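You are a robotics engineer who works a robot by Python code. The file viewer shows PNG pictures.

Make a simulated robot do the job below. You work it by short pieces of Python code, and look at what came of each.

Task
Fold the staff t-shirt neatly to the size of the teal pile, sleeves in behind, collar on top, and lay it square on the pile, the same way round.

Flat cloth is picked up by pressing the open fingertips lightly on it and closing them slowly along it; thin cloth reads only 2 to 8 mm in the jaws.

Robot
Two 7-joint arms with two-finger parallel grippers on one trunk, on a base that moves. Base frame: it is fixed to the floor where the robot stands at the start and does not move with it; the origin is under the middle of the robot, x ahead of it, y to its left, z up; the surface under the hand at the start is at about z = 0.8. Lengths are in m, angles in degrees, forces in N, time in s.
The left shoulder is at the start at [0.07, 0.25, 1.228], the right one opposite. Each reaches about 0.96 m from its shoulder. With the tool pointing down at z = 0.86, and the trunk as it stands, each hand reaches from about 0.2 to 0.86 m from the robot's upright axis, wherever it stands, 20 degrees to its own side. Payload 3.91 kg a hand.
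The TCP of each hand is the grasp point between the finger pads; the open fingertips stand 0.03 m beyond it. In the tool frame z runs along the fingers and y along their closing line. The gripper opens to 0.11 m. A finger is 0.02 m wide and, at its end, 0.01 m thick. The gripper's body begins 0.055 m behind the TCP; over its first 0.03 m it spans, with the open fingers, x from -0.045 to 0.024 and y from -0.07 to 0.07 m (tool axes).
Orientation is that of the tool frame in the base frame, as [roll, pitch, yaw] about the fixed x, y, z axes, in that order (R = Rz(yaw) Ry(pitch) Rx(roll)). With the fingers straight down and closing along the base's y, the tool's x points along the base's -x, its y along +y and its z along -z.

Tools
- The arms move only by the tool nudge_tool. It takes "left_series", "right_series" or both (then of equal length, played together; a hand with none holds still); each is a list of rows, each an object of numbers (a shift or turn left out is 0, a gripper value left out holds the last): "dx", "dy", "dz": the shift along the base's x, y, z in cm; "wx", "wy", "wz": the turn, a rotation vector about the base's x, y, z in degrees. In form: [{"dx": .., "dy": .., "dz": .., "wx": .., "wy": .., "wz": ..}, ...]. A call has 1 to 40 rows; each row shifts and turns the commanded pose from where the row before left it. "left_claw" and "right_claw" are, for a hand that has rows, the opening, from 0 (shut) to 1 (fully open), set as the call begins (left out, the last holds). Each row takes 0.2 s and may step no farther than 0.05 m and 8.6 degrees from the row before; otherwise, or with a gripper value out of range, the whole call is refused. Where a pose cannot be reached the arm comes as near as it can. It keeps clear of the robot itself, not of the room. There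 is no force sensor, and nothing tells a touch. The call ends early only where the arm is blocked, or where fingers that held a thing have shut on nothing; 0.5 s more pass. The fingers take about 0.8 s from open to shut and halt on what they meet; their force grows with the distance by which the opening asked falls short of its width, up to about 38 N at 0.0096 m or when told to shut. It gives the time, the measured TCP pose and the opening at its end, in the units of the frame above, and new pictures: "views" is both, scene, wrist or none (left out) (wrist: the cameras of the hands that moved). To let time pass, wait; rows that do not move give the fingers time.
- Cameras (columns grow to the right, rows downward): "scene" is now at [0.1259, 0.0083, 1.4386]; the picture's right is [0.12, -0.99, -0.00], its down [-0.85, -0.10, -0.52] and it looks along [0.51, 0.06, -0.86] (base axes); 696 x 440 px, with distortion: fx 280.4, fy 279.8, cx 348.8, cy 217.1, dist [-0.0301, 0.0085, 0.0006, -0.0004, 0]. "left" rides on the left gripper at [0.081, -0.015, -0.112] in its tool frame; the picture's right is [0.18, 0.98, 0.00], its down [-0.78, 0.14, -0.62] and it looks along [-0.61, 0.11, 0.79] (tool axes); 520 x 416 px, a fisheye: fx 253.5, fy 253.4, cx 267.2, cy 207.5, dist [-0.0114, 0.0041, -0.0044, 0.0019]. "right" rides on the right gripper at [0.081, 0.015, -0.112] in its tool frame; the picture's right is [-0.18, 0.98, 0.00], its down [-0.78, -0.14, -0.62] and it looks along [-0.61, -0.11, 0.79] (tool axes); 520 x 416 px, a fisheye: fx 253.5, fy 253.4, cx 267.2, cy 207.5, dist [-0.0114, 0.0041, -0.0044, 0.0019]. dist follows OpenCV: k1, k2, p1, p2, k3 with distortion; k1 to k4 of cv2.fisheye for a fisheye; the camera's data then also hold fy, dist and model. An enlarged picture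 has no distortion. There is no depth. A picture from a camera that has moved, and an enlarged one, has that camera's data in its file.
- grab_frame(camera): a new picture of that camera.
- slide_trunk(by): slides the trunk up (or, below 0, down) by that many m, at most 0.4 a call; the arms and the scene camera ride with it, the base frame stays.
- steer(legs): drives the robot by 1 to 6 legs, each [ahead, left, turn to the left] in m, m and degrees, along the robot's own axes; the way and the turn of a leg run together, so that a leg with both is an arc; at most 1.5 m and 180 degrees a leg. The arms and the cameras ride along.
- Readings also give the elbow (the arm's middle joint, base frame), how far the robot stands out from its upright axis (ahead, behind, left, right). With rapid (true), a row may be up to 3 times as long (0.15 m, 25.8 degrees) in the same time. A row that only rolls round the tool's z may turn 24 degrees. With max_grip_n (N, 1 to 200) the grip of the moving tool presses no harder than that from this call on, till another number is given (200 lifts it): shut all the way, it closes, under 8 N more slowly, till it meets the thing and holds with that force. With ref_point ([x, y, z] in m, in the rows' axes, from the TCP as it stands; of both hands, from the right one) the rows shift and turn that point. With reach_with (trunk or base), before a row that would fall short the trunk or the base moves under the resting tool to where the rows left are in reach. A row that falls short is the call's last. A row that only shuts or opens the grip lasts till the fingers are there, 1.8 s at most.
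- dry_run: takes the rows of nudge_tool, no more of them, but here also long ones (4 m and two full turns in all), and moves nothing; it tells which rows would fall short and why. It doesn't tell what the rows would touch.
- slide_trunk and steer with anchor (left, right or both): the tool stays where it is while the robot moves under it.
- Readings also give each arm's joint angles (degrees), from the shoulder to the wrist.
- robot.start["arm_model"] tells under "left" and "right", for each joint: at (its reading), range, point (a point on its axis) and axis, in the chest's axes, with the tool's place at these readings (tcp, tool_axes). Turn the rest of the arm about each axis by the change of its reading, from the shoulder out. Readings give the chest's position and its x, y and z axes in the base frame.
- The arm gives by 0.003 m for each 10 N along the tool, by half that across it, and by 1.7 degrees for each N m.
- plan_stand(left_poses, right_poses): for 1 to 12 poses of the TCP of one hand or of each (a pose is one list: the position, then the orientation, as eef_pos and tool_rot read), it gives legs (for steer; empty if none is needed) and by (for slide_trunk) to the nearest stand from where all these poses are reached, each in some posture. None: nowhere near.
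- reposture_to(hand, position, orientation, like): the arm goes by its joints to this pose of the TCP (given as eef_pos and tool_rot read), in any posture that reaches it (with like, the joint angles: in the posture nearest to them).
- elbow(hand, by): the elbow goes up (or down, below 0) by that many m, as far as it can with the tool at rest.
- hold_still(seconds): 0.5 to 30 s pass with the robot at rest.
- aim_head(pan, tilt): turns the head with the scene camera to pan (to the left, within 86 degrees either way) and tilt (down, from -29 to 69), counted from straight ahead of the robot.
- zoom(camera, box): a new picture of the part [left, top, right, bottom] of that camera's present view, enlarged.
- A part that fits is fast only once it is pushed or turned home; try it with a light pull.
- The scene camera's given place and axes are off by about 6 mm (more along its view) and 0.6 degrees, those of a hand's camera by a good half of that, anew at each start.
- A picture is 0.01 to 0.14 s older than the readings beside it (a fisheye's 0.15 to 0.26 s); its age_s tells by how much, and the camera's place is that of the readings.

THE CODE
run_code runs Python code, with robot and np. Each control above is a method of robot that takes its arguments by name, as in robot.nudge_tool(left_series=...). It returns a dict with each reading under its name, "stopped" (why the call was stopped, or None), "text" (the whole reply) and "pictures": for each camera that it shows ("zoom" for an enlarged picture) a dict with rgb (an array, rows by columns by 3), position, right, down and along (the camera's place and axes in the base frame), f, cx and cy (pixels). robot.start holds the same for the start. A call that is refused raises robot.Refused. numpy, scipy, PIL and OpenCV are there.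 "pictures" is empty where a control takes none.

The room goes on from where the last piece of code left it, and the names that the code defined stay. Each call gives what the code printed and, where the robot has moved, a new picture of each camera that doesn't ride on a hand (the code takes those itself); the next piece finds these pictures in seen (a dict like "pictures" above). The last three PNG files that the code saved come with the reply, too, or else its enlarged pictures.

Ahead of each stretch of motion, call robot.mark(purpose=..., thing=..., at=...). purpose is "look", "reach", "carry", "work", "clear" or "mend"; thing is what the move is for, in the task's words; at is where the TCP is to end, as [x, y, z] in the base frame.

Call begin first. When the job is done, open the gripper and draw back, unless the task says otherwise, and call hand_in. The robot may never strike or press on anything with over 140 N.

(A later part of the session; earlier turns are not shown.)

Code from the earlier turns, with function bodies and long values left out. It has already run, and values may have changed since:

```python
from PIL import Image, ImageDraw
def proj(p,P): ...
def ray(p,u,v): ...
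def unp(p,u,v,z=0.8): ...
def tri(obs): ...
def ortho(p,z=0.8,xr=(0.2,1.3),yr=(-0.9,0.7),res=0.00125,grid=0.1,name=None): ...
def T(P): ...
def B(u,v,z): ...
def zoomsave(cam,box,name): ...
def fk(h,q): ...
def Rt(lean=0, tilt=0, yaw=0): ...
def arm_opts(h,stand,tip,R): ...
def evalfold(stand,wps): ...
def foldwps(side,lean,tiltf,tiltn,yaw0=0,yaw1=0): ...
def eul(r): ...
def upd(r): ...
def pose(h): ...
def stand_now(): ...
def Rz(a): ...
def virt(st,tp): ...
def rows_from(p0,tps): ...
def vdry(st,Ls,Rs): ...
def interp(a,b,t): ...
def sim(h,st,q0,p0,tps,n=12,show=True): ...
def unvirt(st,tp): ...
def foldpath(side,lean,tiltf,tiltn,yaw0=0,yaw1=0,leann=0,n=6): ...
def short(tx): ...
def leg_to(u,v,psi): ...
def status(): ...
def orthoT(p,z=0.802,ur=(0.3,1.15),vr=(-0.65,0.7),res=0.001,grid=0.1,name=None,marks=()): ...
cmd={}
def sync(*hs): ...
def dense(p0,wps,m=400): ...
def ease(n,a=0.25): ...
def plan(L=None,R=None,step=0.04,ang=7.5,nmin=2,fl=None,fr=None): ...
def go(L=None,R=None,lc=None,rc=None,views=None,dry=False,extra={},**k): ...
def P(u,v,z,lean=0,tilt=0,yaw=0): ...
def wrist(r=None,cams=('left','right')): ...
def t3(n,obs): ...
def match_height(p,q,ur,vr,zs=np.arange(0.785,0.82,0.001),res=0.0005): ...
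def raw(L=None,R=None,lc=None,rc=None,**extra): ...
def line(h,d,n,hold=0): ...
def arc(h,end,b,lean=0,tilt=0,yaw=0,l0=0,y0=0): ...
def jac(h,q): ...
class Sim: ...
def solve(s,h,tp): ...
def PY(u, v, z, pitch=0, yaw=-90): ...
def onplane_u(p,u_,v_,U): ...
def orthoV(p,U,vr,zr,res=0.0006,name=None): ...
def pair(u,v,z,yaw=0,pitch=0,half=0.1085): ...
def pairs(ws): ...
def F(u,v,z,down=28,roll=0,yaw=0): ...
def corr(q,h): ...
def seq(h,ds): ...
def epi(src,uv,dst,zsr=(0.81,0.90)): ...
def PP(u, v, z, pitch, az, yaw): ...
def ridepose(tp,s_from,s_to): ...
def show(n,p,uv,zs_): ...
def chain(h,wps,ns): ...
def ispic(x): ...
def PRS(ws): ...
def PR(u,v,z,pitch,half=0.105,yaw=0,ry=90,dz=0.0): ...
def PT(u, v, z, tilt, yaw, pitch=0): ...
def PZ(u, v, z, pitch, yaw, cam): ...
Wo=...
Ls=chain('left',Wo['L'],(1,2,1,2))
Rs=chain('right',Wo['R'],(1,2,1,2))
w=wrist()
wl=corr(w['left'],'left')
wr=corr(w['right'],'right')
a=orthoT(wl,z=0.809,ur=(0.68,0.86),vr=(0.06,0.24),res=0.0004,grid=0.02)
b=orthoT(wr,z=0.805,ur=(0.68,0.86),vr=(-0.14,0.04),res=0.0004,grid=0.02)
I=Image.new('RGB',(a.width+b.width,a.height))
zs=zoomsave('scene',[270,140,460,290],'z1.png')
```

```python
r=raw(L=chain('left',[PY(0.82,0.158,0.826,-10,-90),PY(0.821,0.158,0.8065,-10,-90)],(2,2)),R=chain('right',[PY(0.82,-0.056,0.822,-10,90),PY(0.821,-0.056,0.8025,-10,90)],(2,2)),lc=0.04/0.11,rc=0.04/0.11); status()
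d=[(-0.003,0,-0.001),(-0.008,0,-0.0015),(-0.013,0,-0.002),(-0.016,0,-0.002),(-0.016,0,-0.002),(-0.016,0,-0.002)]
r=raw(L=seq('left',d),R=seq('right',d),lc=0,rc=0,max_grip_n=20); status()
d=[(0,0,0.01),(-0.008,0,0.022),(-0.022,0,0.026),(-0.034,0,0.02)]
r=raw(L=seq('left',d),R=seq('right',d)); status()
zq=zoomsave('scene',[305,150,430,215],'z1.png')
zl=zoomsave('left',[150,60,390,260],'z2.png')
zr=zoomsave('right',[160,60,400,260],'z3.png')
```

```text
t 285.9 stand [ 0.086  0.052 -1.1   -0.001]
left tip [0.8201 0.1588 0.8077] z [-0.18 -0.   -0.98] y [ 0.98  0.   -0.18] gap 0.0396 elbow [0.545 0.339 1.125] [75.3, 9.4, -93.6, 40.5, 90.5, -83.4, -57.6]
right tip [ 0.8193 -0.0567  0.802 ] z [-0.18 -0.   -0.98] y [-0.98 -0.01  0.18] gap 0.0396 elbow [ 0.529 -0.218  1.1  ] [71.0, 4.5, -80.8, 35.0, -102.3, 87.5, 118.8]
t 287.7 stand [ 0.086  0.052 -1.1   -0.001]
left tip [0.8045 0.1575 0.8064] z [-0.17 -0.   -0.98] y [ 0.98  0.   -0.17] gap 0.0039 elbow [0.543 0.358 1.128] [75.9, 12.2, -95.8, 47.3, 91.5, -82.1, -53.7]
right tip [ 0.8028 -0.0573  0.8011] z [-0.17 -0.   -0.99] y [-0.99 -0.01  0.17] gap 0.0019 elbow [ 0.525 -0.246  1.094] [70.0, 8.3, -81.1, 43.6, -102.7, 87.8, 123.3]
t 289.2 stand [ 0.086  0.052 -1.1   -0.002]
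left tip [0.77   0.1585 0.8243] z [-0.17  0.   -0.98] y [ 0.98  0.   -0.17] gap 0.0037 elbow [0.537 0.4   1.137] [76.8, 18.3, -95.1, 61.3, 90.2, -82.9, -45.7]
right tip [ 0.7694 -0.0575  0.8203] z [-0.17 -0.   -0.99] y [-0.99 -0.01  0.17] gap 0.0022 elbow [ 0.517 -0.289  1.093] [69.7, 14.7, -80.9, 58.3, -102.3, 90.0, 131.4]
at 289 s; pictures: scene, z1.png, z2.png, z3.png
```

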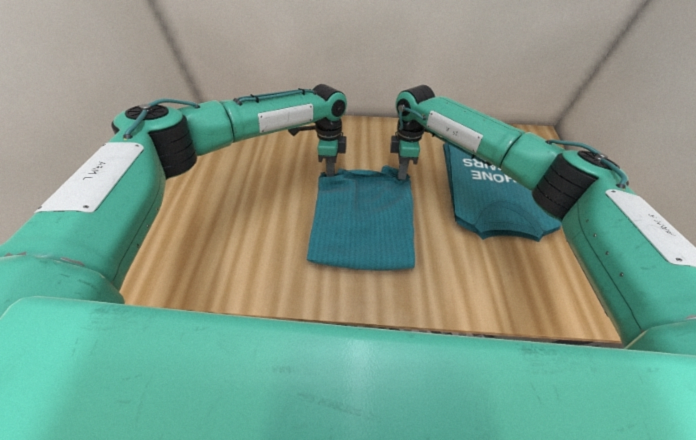

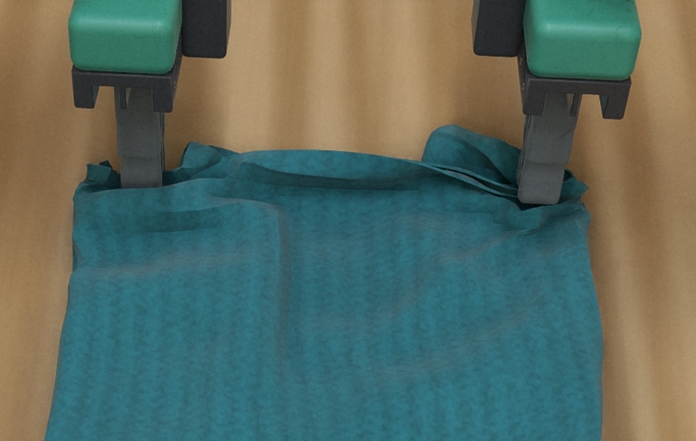

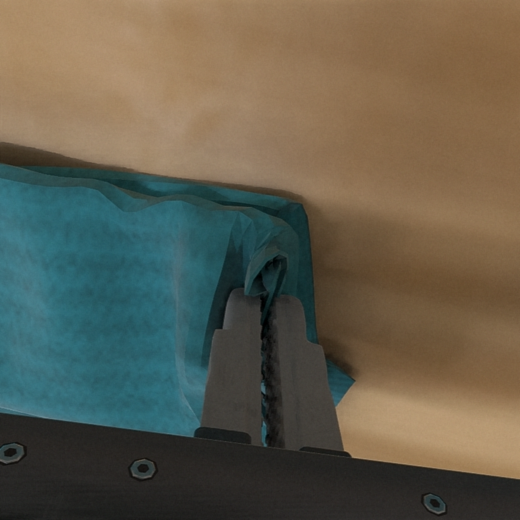

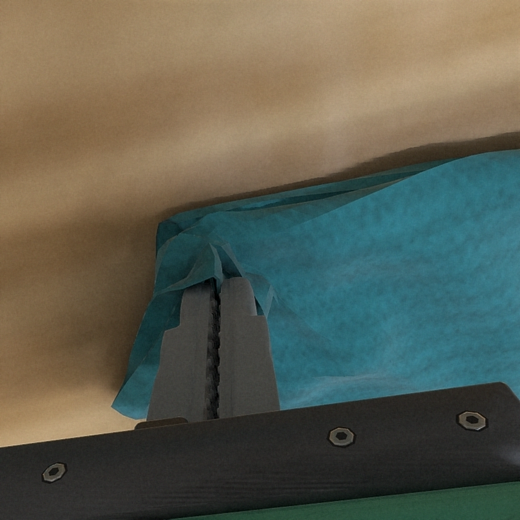

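```python
r=raw(L=chain('left',[PY(0.766,0.156,0.814,-10,-90)],(2,)),R=chain('right',[PY(0.766,-0.055,0.810,-10,90)],(2,)))
r=raw(L=chain('left',[PY(0.789,0.156,0.812,-10,-90),PY(0.789,0.156,0.806,-10,-90)],(1,3)),R=chain('right',[PY(0.789,-0.055,0.808,-10,90),PY(0.789,-0.055,0.8005,-10,90)],(1,3)),lc=0.05/0.11,rc=0.05/0.11); status()
zq=zoomsave('scene',[305,150,430,215],'z1.png')
zl=zoomsave('left',[150,60,390,260],'z2.png')
zr=zoomsave('right',[160,60,400,260],'z3.png')
```

```text
t 291.7 stand [ 0.086  0.052 -1.1   -0.001]
left tip [0.7878 0.1559 0.808 ] z [-0.17  0.   -0.99] y [ 0.99  0.   -0.17] gap 0.0493 elbow [0.541 0.376 1.129] [75.7, 14.8, -95.4, 53.5, 90.4, -81.9, -49.8]
right tip [ 0.7868 -0.0565  0.8006] z [-0.17 -0.   -0.98] y [-0.98 -0.01  0.17] gap 0.0503 elbow [ 0.521 -0.263  1.09 ] [69.3, 10.9, -81.4, 49.5, -102.7, 88.1, 126.6]
at 292 s; pictures: scene, z1.png, z2.png, z3.png
```

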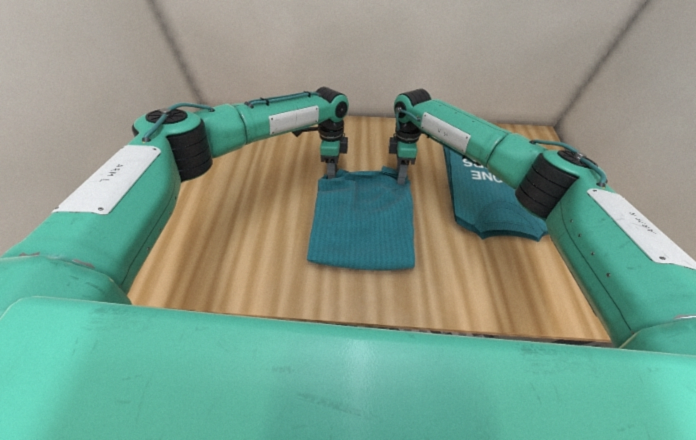

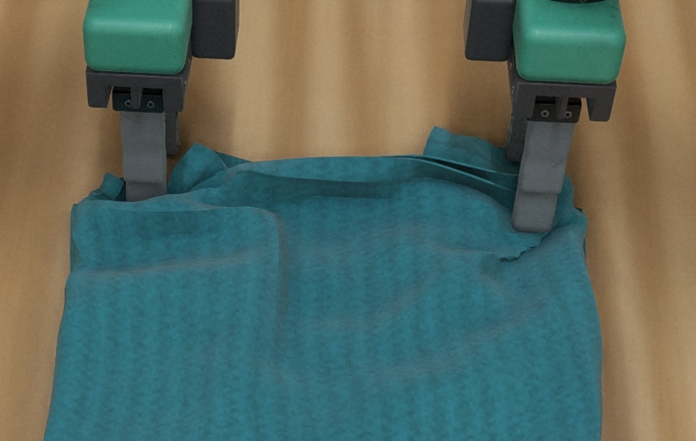

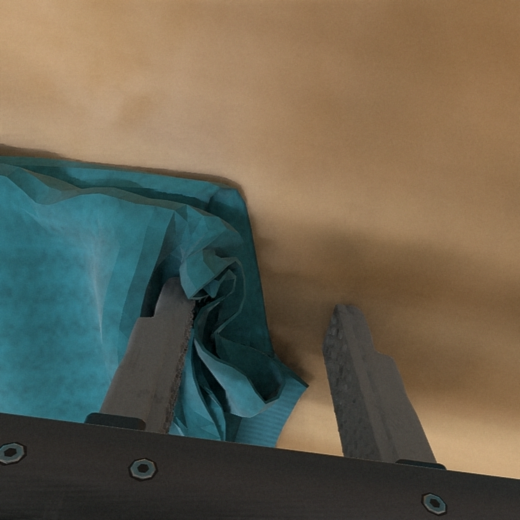

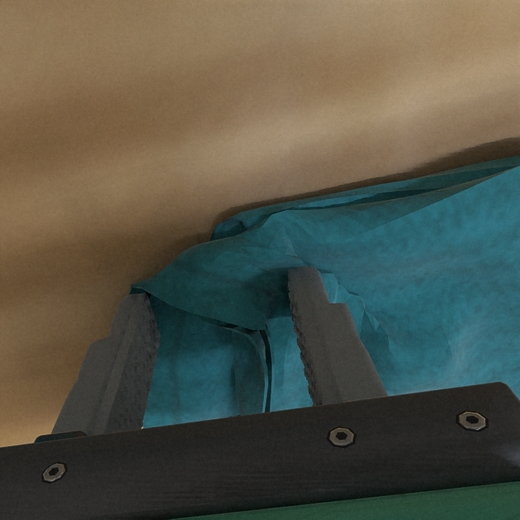

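```python
r=raw(R=chain('right',[PY(0.792,-0.057,0.822,-10,90),PY(0.821,-0.061,0.823,-10,90),PY(0.823,-0.061,0.7995,-10,90)],(2,2,3)),rc=0.046/0.11); status()
zr=zoomsave('right',[160,60,400,260],'z3.png')
```

```text
t 293.6 stand [ 0.086  0.052 -1.1   -0.001]
left tip [0.7878 0.1558 0.808 ] z [-0.17  0.   -0.99] y [ 0.99  0.   -0.17] gap 0.0493 elbow [0.541 0.376 1.129] [75.7, 14.8, -95.5, 53.6, 90.4, -81.9, -49.8]
right tip [ 0.8213 -0.0628  0.7992] z [-0.18 -0.   -0.98] y [-0.98 -0.01  0.18] gap 0.0462 elbow [ 0.53  -0.218  1.1  ] [71.0, 4.5, -81.2, 34.0, -102.1, 87.2, 117.7]
at 294 s; pictures: scene, z3.png
```

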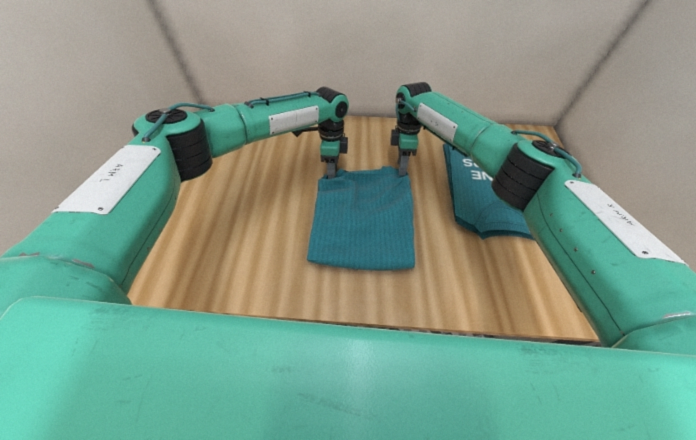

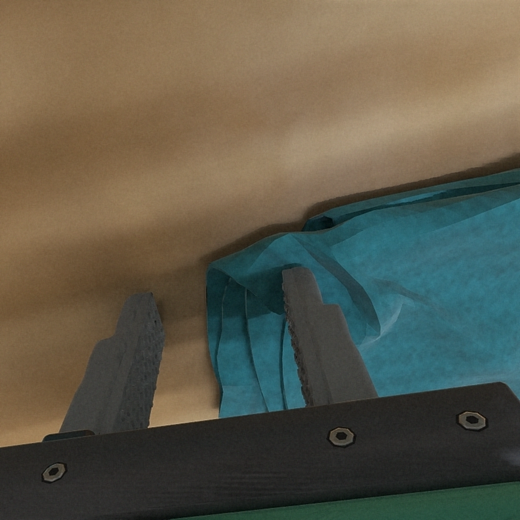

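```python
r=raw(R=seq('right',[(0,0,-0.003)])); status()
d=[(-0.003,0,-0.001),(-0.009,0,-0.002),(-0.015,0,-0.002),(-0.018,0,-0.002),(-0.018,0,-0.002),(-0.018,0,-0.002)]
r=raw(R=seq('right',d),rc=0,max_grip_n=20); status()
r=raw(R=chain('right',[PY(0.803,-0.061,0.812,-10,90),PY(0.783,-0.06,0.824,-10,90),PY(0.768,-0.058,0.818,-10,90)],(1,2,2))); status()
zq=zoomsave('scene',[305,150,430,215],'z1.png')
zr=zoomsave('right',[160,60,400,260],'z3.png')
```

```text
t 294.1 stand [ 0.086  0.052 -1.1   -0.001]
left tip [0.7878 0.1559 0.808 ] z [-0.17  0.   -0.99] y [ 0.99  0.   -0.17] gap 0.0493 elbow [0.541 0.376 1.129] [75.7, 14.8, -95.5, 53.6, 90.4, -81.9, -49.8]
right tip [ 0.8217 -0.0628  0.7971] z [-0.18 -0.   -0.98] y [-0.98 -0.01  0.18] gap 0.0462 elbow [ 0.53  -0.216  1.099] [70.9, 4.2, -81.3, 33.3, -102.1, 87.0, 117.4]
t 295.8 stand [ 0.086  0.052 -1.1   -0.001]
left tip [0.7878 0.1559 0.808 ] z [-0.17  0.   -0.99] y [ 0.99  0.   -0.17] gap 0.0495 elbow [0.541 0.376 1.129] [75.7, 14.8, -95.5, 53.5, 90.4, -81.9, -49.8]
right tip [ 0.8026 -0.0625  0.7957] z [-0.17  0.   -0.99] y [-0.99 -0.    0.17] gap 0.0103 elbow [ 0.524 -0.247  1.092] [69.7, 8.6, -81.4, 43.0, -102.3, 87.2, 122.8]
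t 298.1 stand [ 0.086  0.052 -1.1   -0.001]
left tip [0.7879 0.1559 0.808 ] z [-0.17  0.   -0.99] y [ 0.99  0.   -0.17] gap 0.0493 elbow [0.541 0.376 1.129] [75.7, 14.8, -95.5, 53.5, 90.4, -82.0, -49.8]
right tip [ 0.7671 -0.0597  0.818 ] z [-0.17  0.   -0.98] y [-0.98 -0.    0.17] gap 0.0032 elbow [ 0.517 -0.291  1.093] [69.5, 15.0, -81.3, 58.4, -102.0, 89.6, 131.6]
at 298 s; pictures: scene, z1.png, z3.png
```

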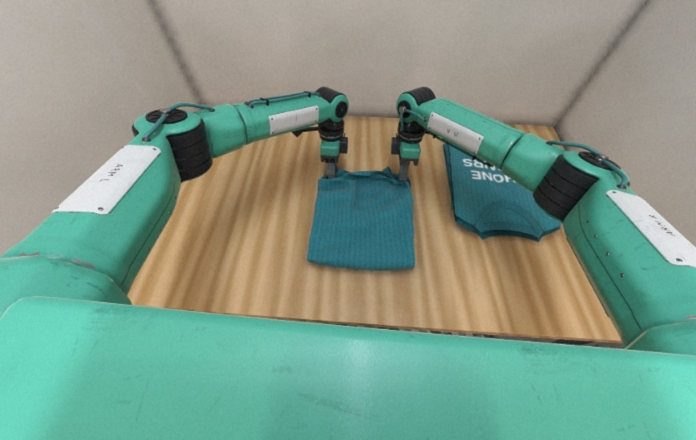

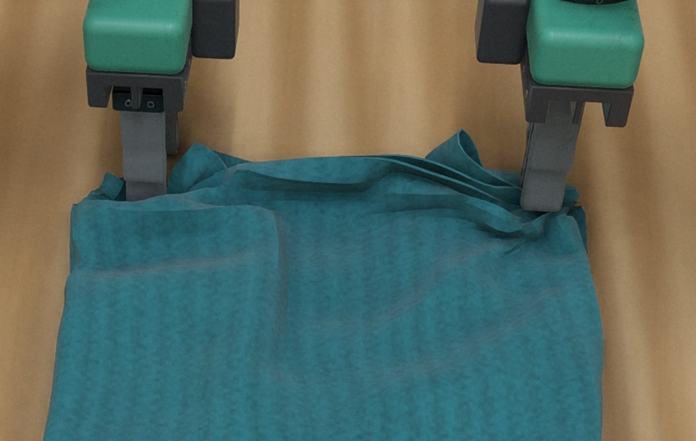

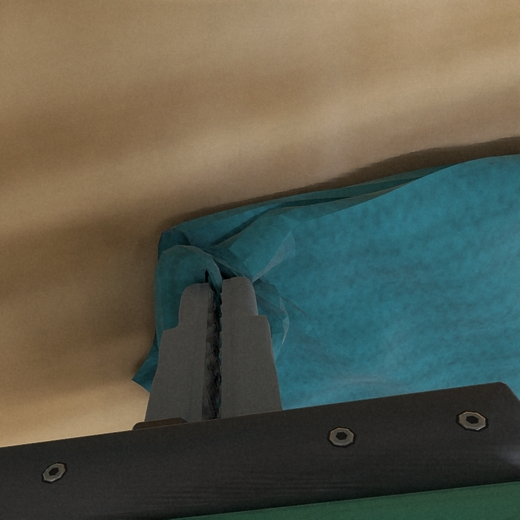

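```python
r=raw(R=chain('right',[PY(0.766,-0.057,0.804,-10,90)],(2,)))
r=raw(R=chain('right',[PY(0.789,-0.057,0.803,-10,90),PY(0.789,-0.057,0.7965,-10,90)],(1,3)),rc=0.05/0.11); status()
zq=zoomsave('scene',[305,150,430,215],'z1.png')
zl=zoomsave('left',[170,90,370,250],'z2.png')
zr=zoomsave('right',[170,80,370,240],'z3.png')
```

```text
t 300.3 stand [ 0.086  0.052 -1.1   -0.001]
left tip [0.7878 0.1558 0.808 ] z [-0.17  0.   -0.99] y [ 0.99  0.   -0.17] gap 0.0493 elbow [0.541 0.376 1.129] [75.7, 14.8, -95.5, 53.5, 90.4, -81.9, -49.8]
right tip [ 0.7883 -0.0581  0.7979] z [-0.17  0.   -0.99] y [-0.99 -0.    0.17] gap 0.0505 elbow [ 0.52  -0.263  1.089] [69.2, 10.9, -81.6, 49.1, -102.4, 87.5, 126.5]
at 300 s; pictures: scene, z1.png, z2.png, z3.png
```

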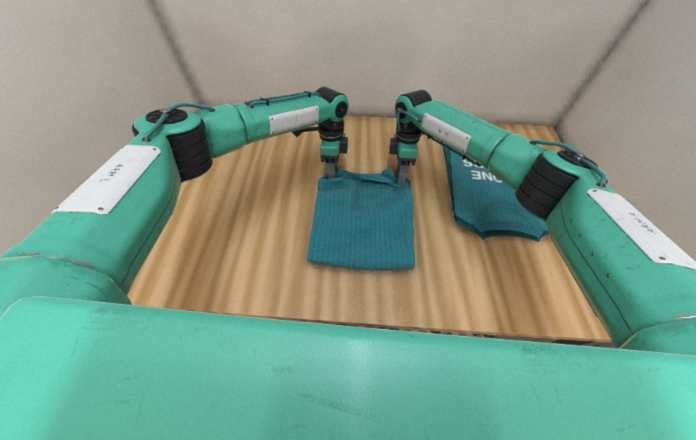

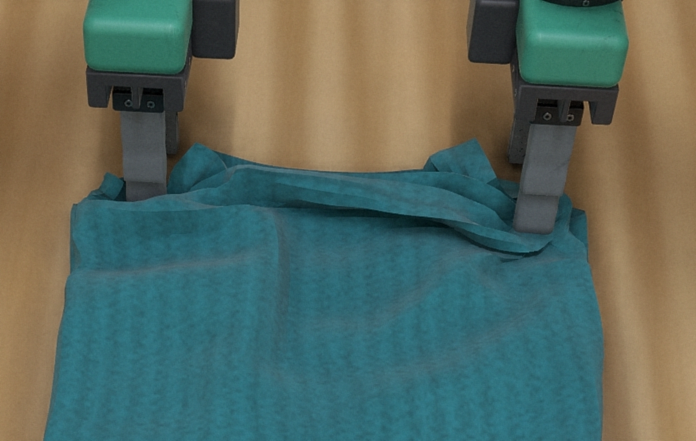

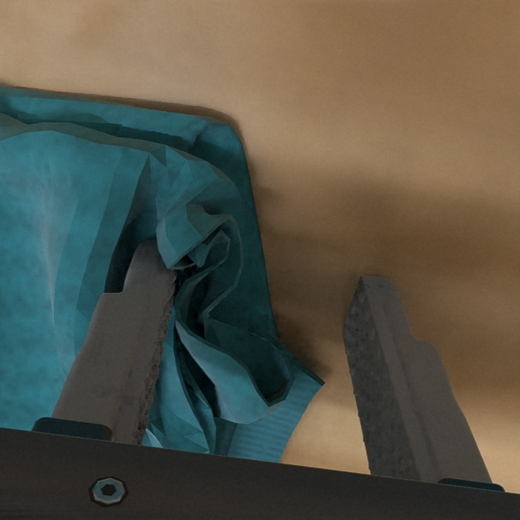

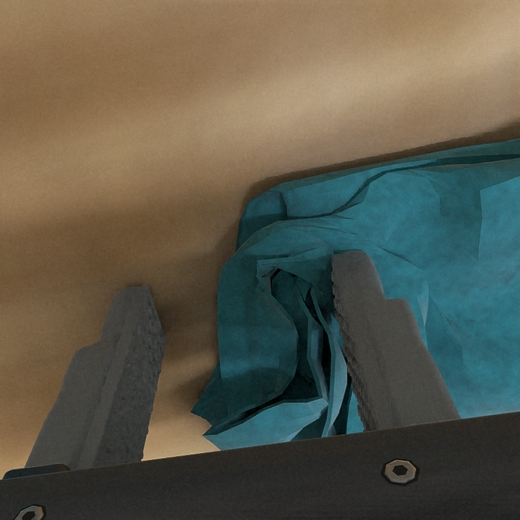

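```python
r=raw(L=chain('left',[PY(0.780,0.156,0.8055,-16,-90)],(2,)),R=chain('right',[PY(0.780,-0.057,0.7975,-16,90)],(2,)),lc=0.034/0.11,rc=0.034/0.11); status()
d=[(-0.002,0,-0.001),(-0.005,0,-0.002),(-0.007,0,-0.003),(-0.008,0,-0.003),(-0.008,0,-0.003),(-0.008,0,-0.003)]
r=raw(L=seq('left',d),R=seq('right',d),lc=0,rc=0,max_grip_n=35); status()
Lq=chain('left',[PY(0.772,0.156,0.815,-15,-90),PY(0.768,0.156,0.868,-8,-90)],(1,3)); Rq=chain('right',[PY(0.772,-0.057,0.807,-15,90),PY(0.768,-0.057,0.861,-8,90)],(1,3))
r=raw(L=Lq,R=Rq); status()
zq=zoomsave('scene',[305,140,430,215],'z1.png')
zl=zoomsave('left',[150,70,390,260],'z2.png')
zr=zoomsave('right',[160,70,400,260],'z3.png')
```

```text
t 301.4 stand [ 0.086  0.052 -1.1   -0.001]
left tip [0.7821 0.1559 0.8094] z [-0.26 -0.   -0.97] y [ 0.97 -0.   -0.26] gap 0.0355 elbow [0.542 0.361 1.125] [75.2, 12.7, -94.4, 48.5, 93.2, -86.5, -53.5]
right tip [ 0.7798 -0.058   0.7989] z [-0.27 -0.   -0.96] y [-0.96 -0.    0.27] gap 0.0331 elbow [ 0.524 -0.245  1.09 ] [69.5, 8.2, -81.2, 43.1, -99.5, 92.2, 123.2]
t 302.8 stand [ 0.086  0.052 -1.1   -0.001]
left tip [0.7728 0.1557 0.8069] z [-0.27 -0.   -0.96] y [ 0.96 -0.01 -0.27] gap 0.004 elbow [0.54  0.366 1.122] [74.7, 13.3, -94.2, 49.9, 93.4, -86.8, -52.8]
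right tip [ 0.7719 -0.0578  0.7978] z [-0.28  0.   -0.96] y [-0.96 -0.    0.28] gap 0.005 elbow [ 0.522 -0.251  1.088] [69.0, 9.1, -81.2, 45.1, -99.3, 92.3, 124.3]
t 304.1 stand [ 0.086  0.052 -1.1   -0.002]
left tip [0.7662 0.1559 0.8682] z [-0.14  0.   -0.99] y [ 0.99  0.   -0.14] gap 0.004 elbow [0.538 0.414 1.162] [80.5, 20.5, -94.9, 67.2, 90.7, -84.4, -42.1]
right tip [ 0.7664 -0.0587  0.8609] z [-0.14  0.   -0.99] y [-0.99  0.    0.14] gap 0.0046 elbow [ 0.518 -0.308  1.111] [72.2, 17.3, -80.3, 64.5, -101.5, 91.8, 135.2]
at 305 s; pictures: scene, z1.png, z2.png, z3.png
```

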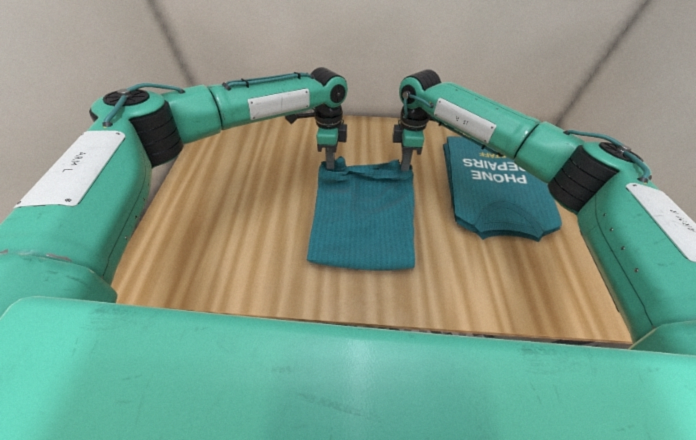

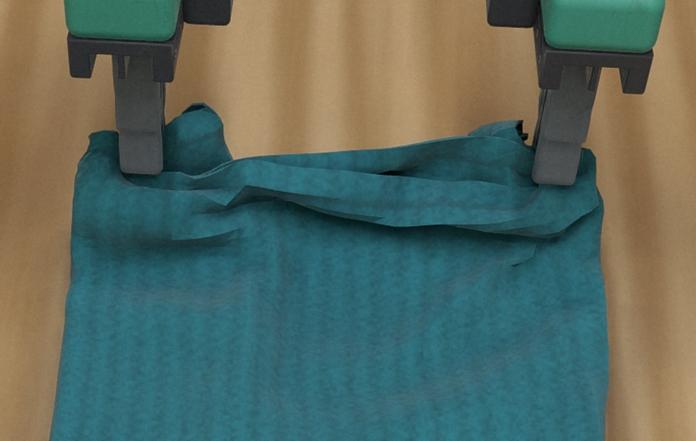

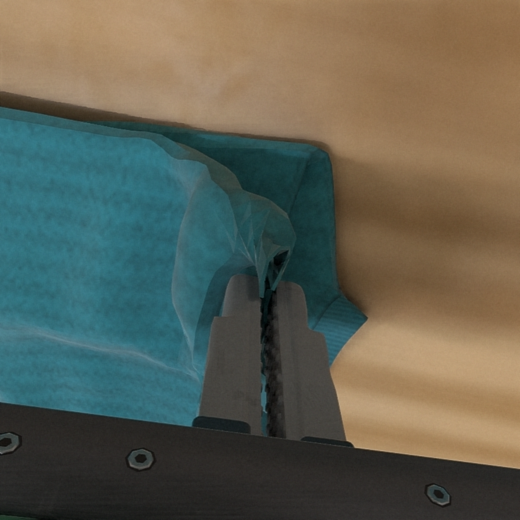

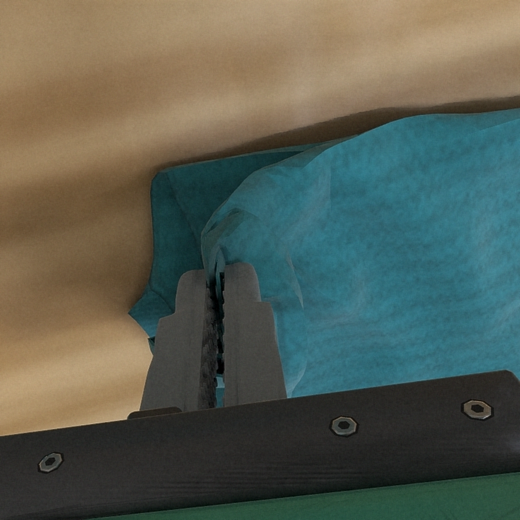

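```python
aL,aR=38,-33
eL=np.array([np.cos(np.radians(aL)),np.sin(np.radians(aL)),0]); eR_=np.array([np.cos(np.radians(aR)),np.sin(np.radians(aR)),0])
nL=np.array([0.758,0.160,0]); nR=np.array([0.758,-0.061,0])
def DL(s,z,p=-9): q=nL+eL*s; return PZ(q[0],q[1],z,p,aL,-90)
def DR(s,z,p=-9): q=nR+eR_*s; return PZ(q[0],q[1],z,p,aR,90)
S=Sim(); S.move('d',L=[DL(0.002,0.812)],R=[DR(0.002,0.804)])
Ls=chain('left',[DL(0.002,0.83),DL(0.002,0.813)],(5,2)); Rs=chain('right',[DR(0.002,0.822),DR(0.002,0.8045)],(5,2))
tx=robot.dry_run(left_series=rows_from(cmd['left'],Ls),right_series=rows_from(cmd['right'],Rs))['text']; print(tx)
if 'every row' in tx:
    r=raw(L=Ls,R=Rs)
    r=raw(L=chain('left',[DL(0.029,0.811),DL(0.029,0.8055)],(1,3)),R=chain('right',[DR(0.029,0.803),DR(0.029,0.797)],(1,3)),lc=0.058/0.11,rc=0.058/0.11); status()
    zq=zoomsave('scene',[305,150,430,215],'z1.png')
    zl=zoomsave('left',[160,70,390,250],'z2.png')
    zr=zoomsave('right',[160,70,390,250],'z3.png')
```

```text
d [ 0.09  0.05 -1.1  -0.  ]
    l [ 75  22 -94  65  90 -76  -8] tip [0.76 0.16 0.81] elb [0.52 0.42 1.13] vext 0.424 err 0.0
    r [  66   18  -78   61 -103   85  163] tip [ 0.76 -0.06  0.8 ] elb [ 0.5  -0.31  1.08] vext -0.308 err 0.0
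every row is in reach
t 307.8 stand [ 0.086  0.052 -1.1   -0.001]
left tip [0.7788 0.1778 0.8081] z [-0.13 -0.1  -0.99] y [ 0.78  0.61 -0.16] gap 0.0574 elbow [0.527 0.425 1.128] [75.1, 22.1, -94.4, 62.1, 91.2, -76.3, -11.6]
right tip [ 0.7808 -0.078   0.7985] z [-0.13  0.09 -0.99] y [-0.83  0.53  0.16] gap 0.058 elbow [ 0.506 -0.307  1.078] [66.7, 17.3, -78.0, 57.2, -102.8, 84.7, 159.7]
at 308 s; pictures: scene, z1.png, z2.png, z3.png
```

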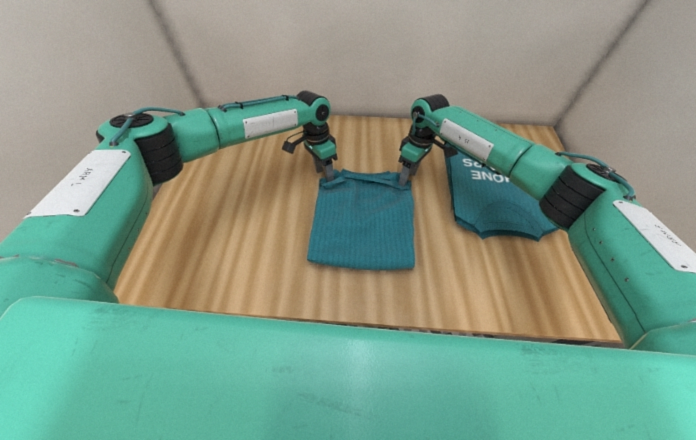

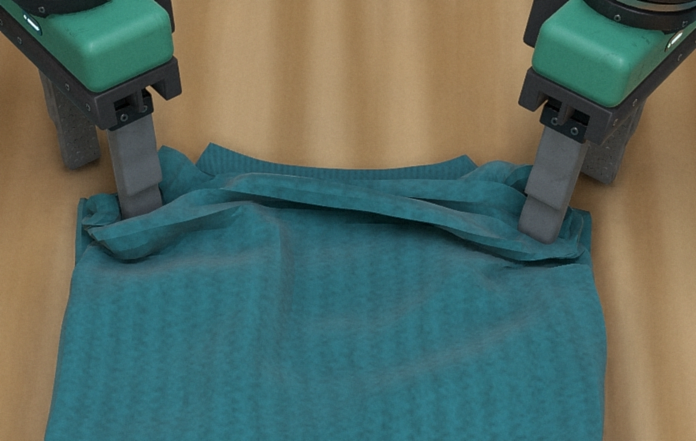

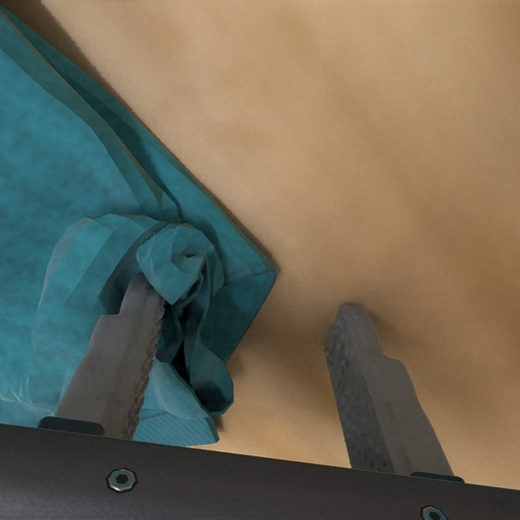

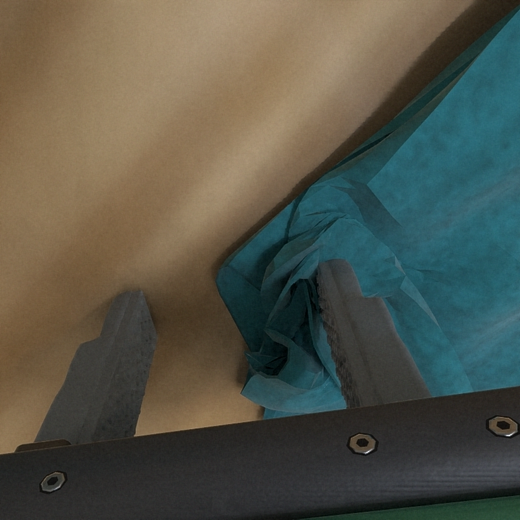

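```python
aL,aR=51,-43
eL=np.array([np.cos(np.radians(aL)),np.sin(np.radians(aL)),0]); eR_=np.array([np.cos(np.radians(aR)),np.sin(np.radians(aR)),0])
Ls=chain('left',[DL(0.026,0.8055)],(2,)); Rs=chain('right',[DR(0.026,0.797)],(2,))
tx=robot.dry_run(left_series=rows_from(cmd['left'],Ls),right_series=rows_from(cmd['right'],Rs))['text']; print(tx)
if 'every row' in tx:
    r=raw(L=Ls,R=Rs,lc=0.05/0.11,rc=0.05/0.11); status()
    za=zoomsave('left',[160,70,390,250],'z1.png')
    Ls=chain('left',[DL(0.012,0.8045,-12),DL(0.010,0.8045,-12)],(6,3)); Rs=chain('right',[DR(0.012,0.796,-12),DR(0.010,0.796,-12)],(6,3))
    r=raw(L=Ls,R=Rs,lc=0,rc=0,max_grip_n=7); status()
    zl=zoomsave('left',[160,70,390,250],'z2.png')
    zr=zoomsave('right',[160,70,390,250],'z3.png')
```

```text
every row is in reach
t 308.8 stand [ 0.086  0.052 -1.1   -0.002]
left tip [0.7742 0.18   0.8074] z [-0.1  -0.12 -0.99] y [ 0.62  0.77 -0.15] gap 0.0505 elbow [0.521 0.441 1.126] [74.5, 24.5, -93.6, 65.9, 89.9, -74.3, 2.6]
right tip [ 0.7762 -0.0804  0.7981] z [-0.12  0.11 -0.99] y [-0.72  0.67  0.16] gap 0.0499 elbow [ 0.5   -0.32   1.074] [65.8, 19.1, -76.9, 60.1, -102.9, 84.0, 170.4]
t 311.4 stand [ 0.086  0.052 -1.1   -0.001]
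left tip [0.7624 0.167  0.8075] z [-0.13 -0.17 -0.98] y [ 0.61  0.76 -0.21] gap 0.0166 elbow [0.519 0.44  1.119] [73.4, 24.4, -92.1, 66.3, 92.0, -74.7, 2.6]
right tip [ 0.7637 -0.0676  0.7992] z [-0.16  0.14 -0.98] y [-0.72  0.66  0.21] gap 0.0159 elbow [ 0.499 -0.317  1.069] [65.1, 18.8, -76.1, 60.6, -101.0, 84.9, 170.7]
at 312 s; pictures: scene, z1.png, z2.png, z3.png
```

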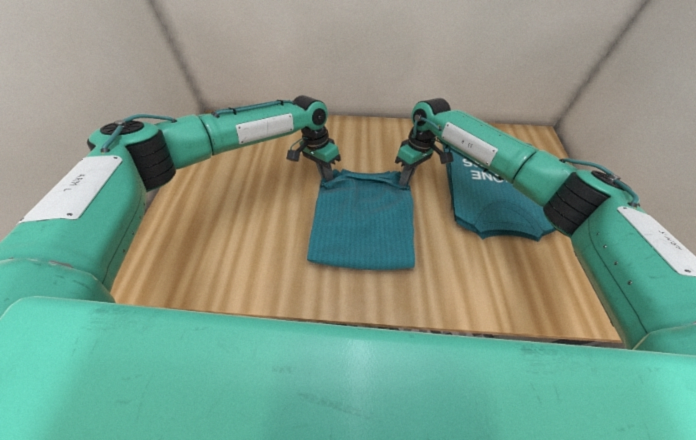

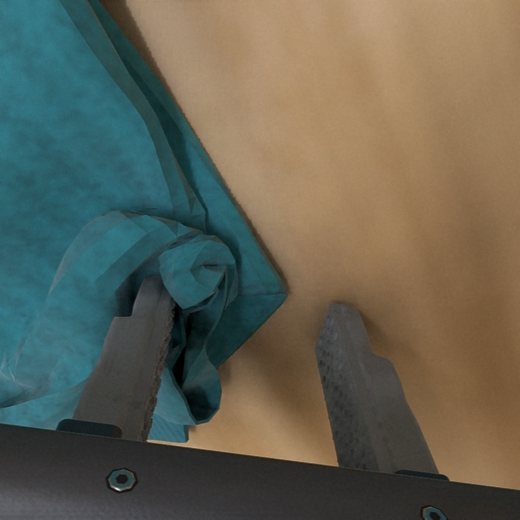

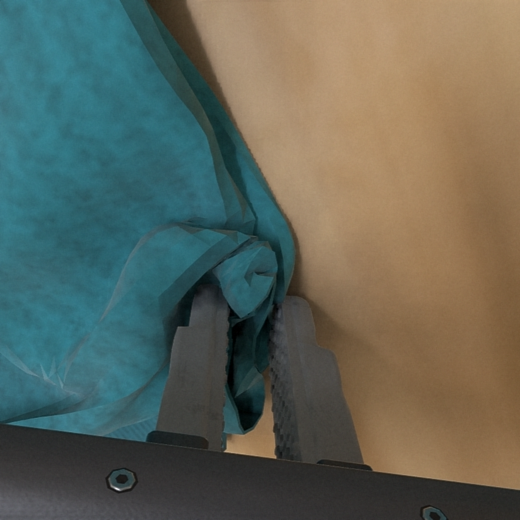

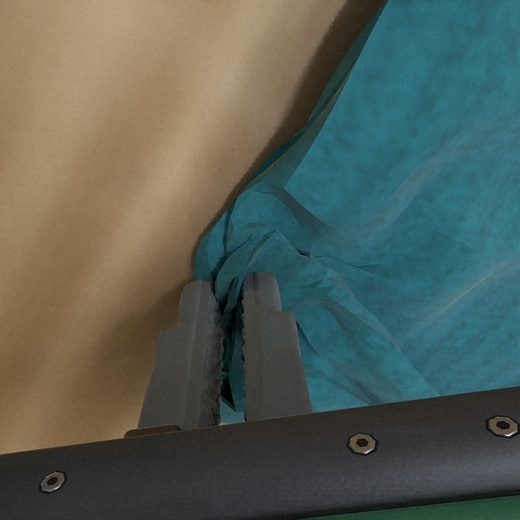

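```python
status()
print(stand_now())
print(pose('left'), pose('right'))
wrist(cams=['left','right'])
```

```text
t 311.4 stand [ 0.086  0.052 -1.1   -0.001]
left tip [0.7624 0.167  0.8075] z [-0.13 -0.17 -0.98] y [ 0.61  0.76 -0.21] gap 0.0166 elbow [0.519 0.44  1.119] [73.4, 24.4, -92.1, 66.3, 92.0, -74.7, 2.6]
right tip [ 0.7637 -0.0676  0.7992] z [-0.16  0.14 -0.98] y [-0.72  0.66  0.21] gap 0.0159 elbow [ 0.499 -0.317  1.069] [65.1, 18.8, -76.1, 60.6, -101.0, 84.9, 170.7]
(np.float64(0.0856711443922413), np.float64(0.052222361288280915), -1.0999999999999979, -0.0013000000000000789)
(array([0.7624, 0.167 , 0.8075]), array([[-0.7804,  0.6112, -0.1319],
       [ 0.6252,  0.7623, -0.1673],
       [-0.0017, -0.213 , -0.977 ]])) (array([ 0.7637, -0.0676,  0.7992]), array([[-0.6782, -0.7181, -0.1565],
       [-0.7349,  0.6631,  0.1421],
       [ 0.0017,  0.2113, -0.9774]]))
at 312 s; pictures: left.png, right.png
```

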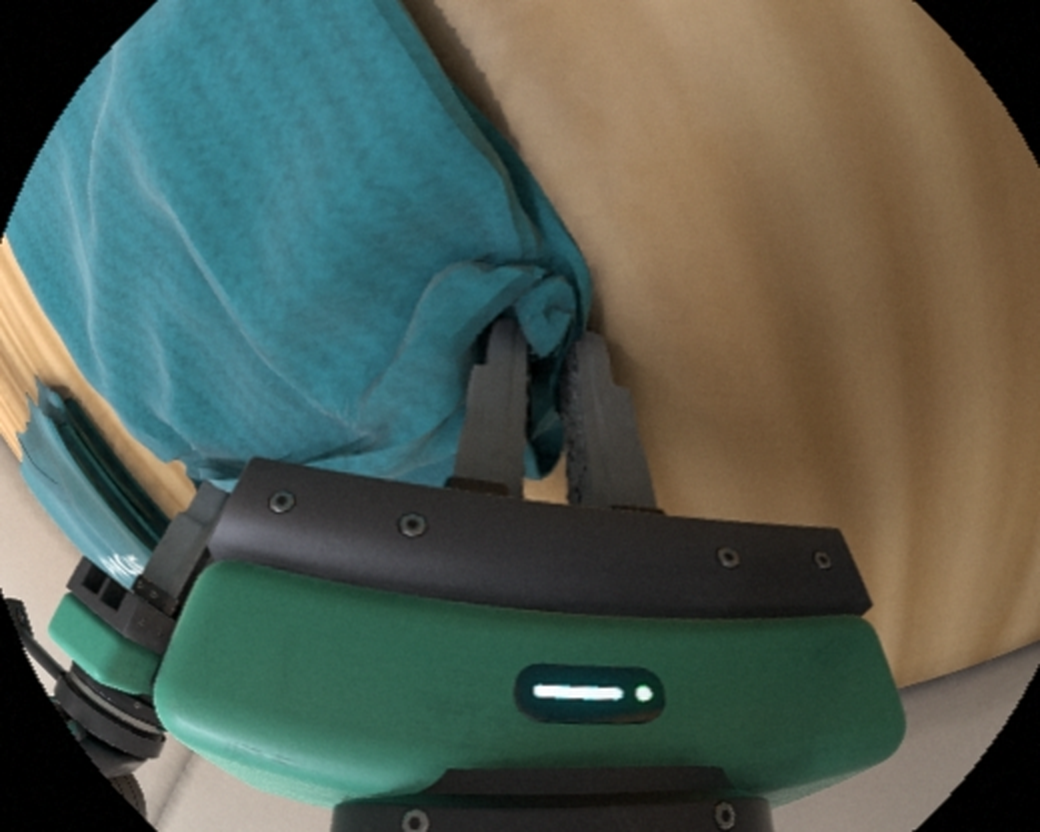

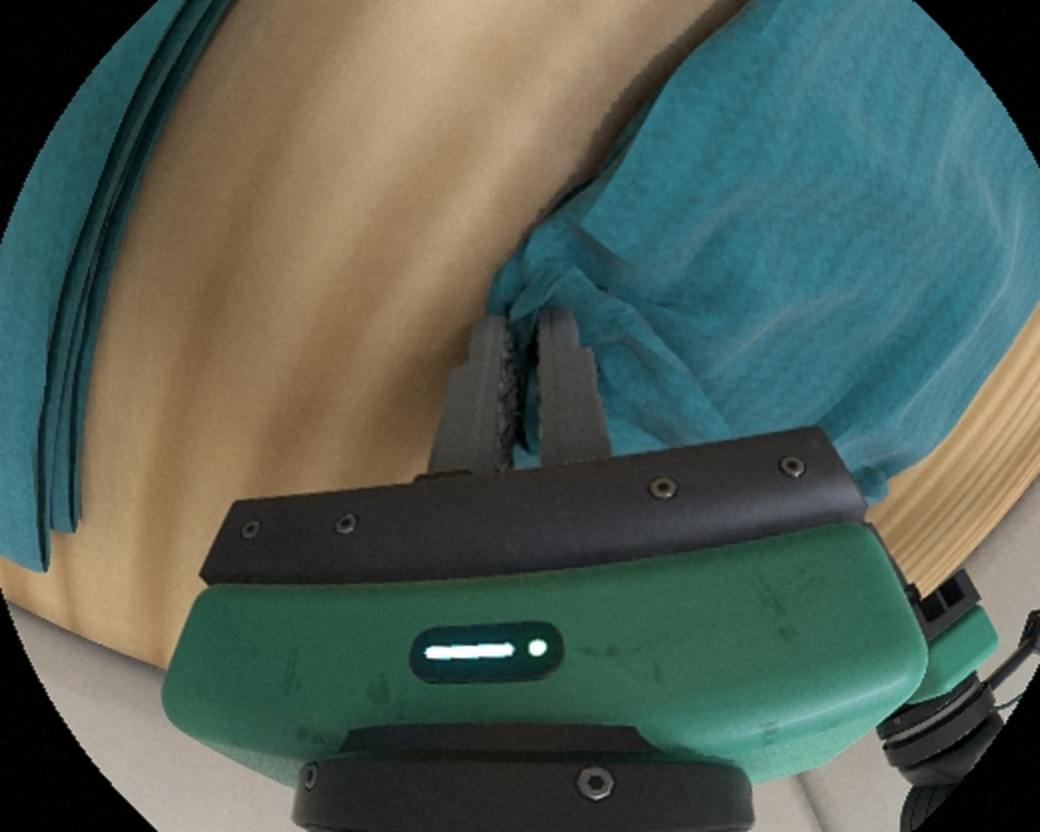

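```python
robot.mark(purpose='carry',thing='folded staff t-shirt, by its shoulder corners',at=B(0.70,0.05,1.2).tolist())
r=raw(L=[cmd['left']]*3,R=[cmd['right']]*3,lc=0,rc=0,max_grip_n=35)
status()
L=chain('left',[PZ(0.767,0.168,0.82,-10,49,-90),PZ(0.77,0.168,0.865,0,40,-90)],[2,3])
R=chain('right',[PZ(0.768,-0.068,0.812,-10,-41,90),PZ(0.77,-0.068,0.86,0,-33,90)],[2,3])
r=raw(L=L,R=R)
status()
wrist(cams=['left','right'])
z=zoomsave('scene',[230,80,530,300],'z.png')
```

```text
t 313.0 stand [ 0.086  0.052 -1.1   -0.001]
left tip [0.7627 0.1671 0.808 ] z [-0.13 -0.17 -0.98] y [ 0.61  0.76 -0.21] gap 0.0075 elbow [0.519 0.441 1.119] [73.3, 24.5, -92.0, 66.5, 91.8, -74.5, 2.5]
right tip [ 0.7635 -0.0671  0.7997] z [-0.15  0.15 -0.98] y [-0.72  0.66  0.21] gap 0.0057 elbow [ 0.499 -0.318  1.069] [65.0, 19.0, -76.0, 61.0, -101.1, 84.5, 171.0]
t 314.6 stand [ 0.086  0.052 -1.1   -0.001]
left tip [0.7685 0.1678 0.8653] z [-0. -0. -1.] y [ 0.77  0.64 -0.  ] gap 0.007 elbow [0.529 0.444 1.167] [81.0, 24.9, -96.3, 75.4, 84.5, -78.0, 2.6]
right tip [ 0.7688 -0.0696  0.8601] z [-0. -0. -1.] y [-0.84  0.54  0.  ] gap 0.0053 elbow [ 0.506 -0.335  1.102] [70.2, 21.4, -78.6, 72.6, -108.8, 88.1, 171.6]
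at 315 s; pictures: scene, left.png, right.png, z.png
```

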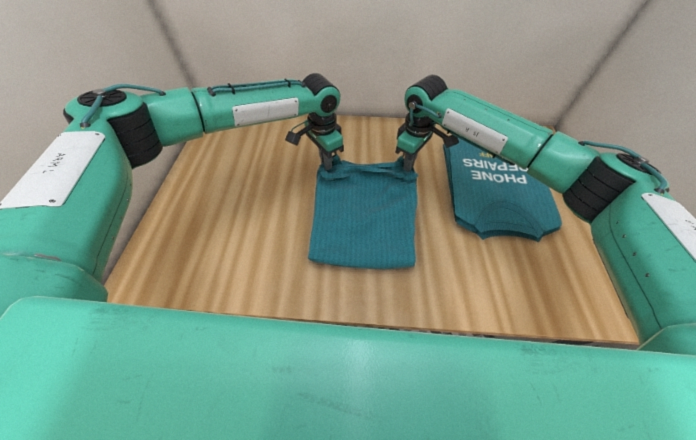

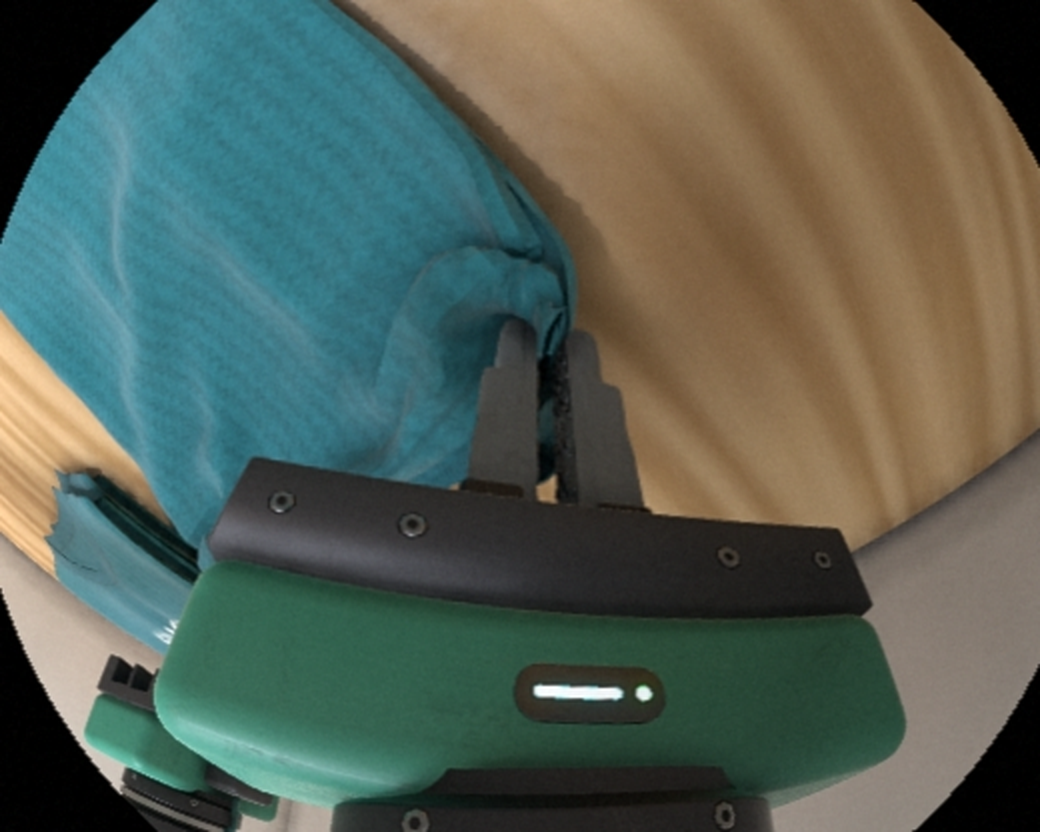

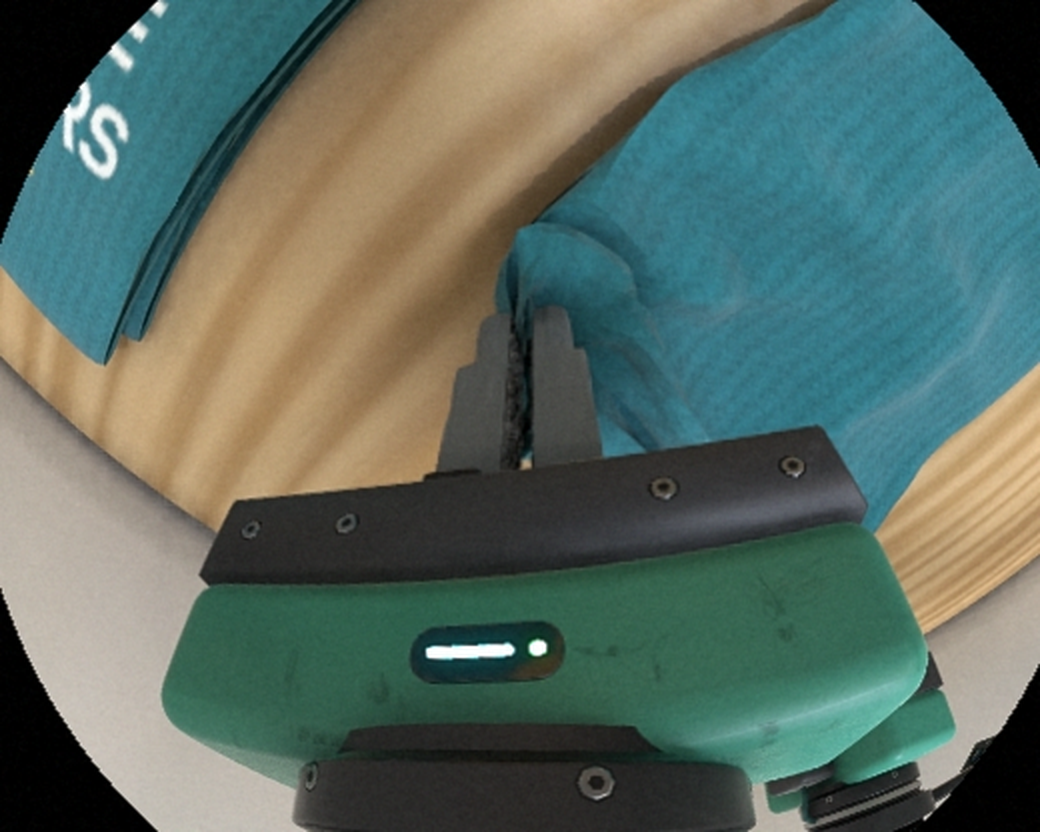

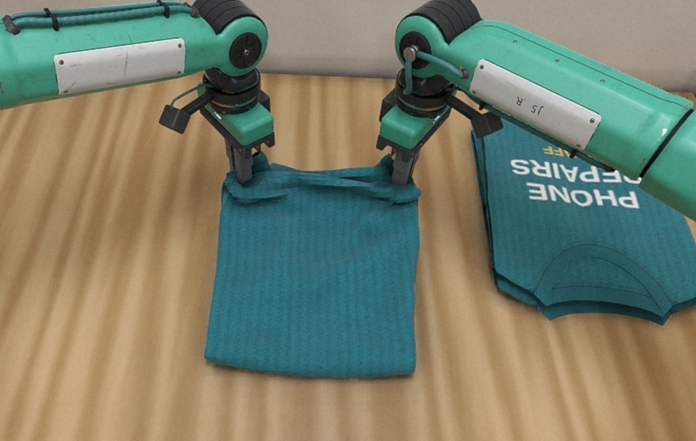

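```python
z=zoomsave('scene',[300,130,430,212],'z.png')
z=zoomsave('left',[180,60,360,260],'zl.png')
z=zoomsave('right',[180,60,360,260],'zr.png')
```

```text
at 315 s; pictures: z.png, zl.png, zr.png
```

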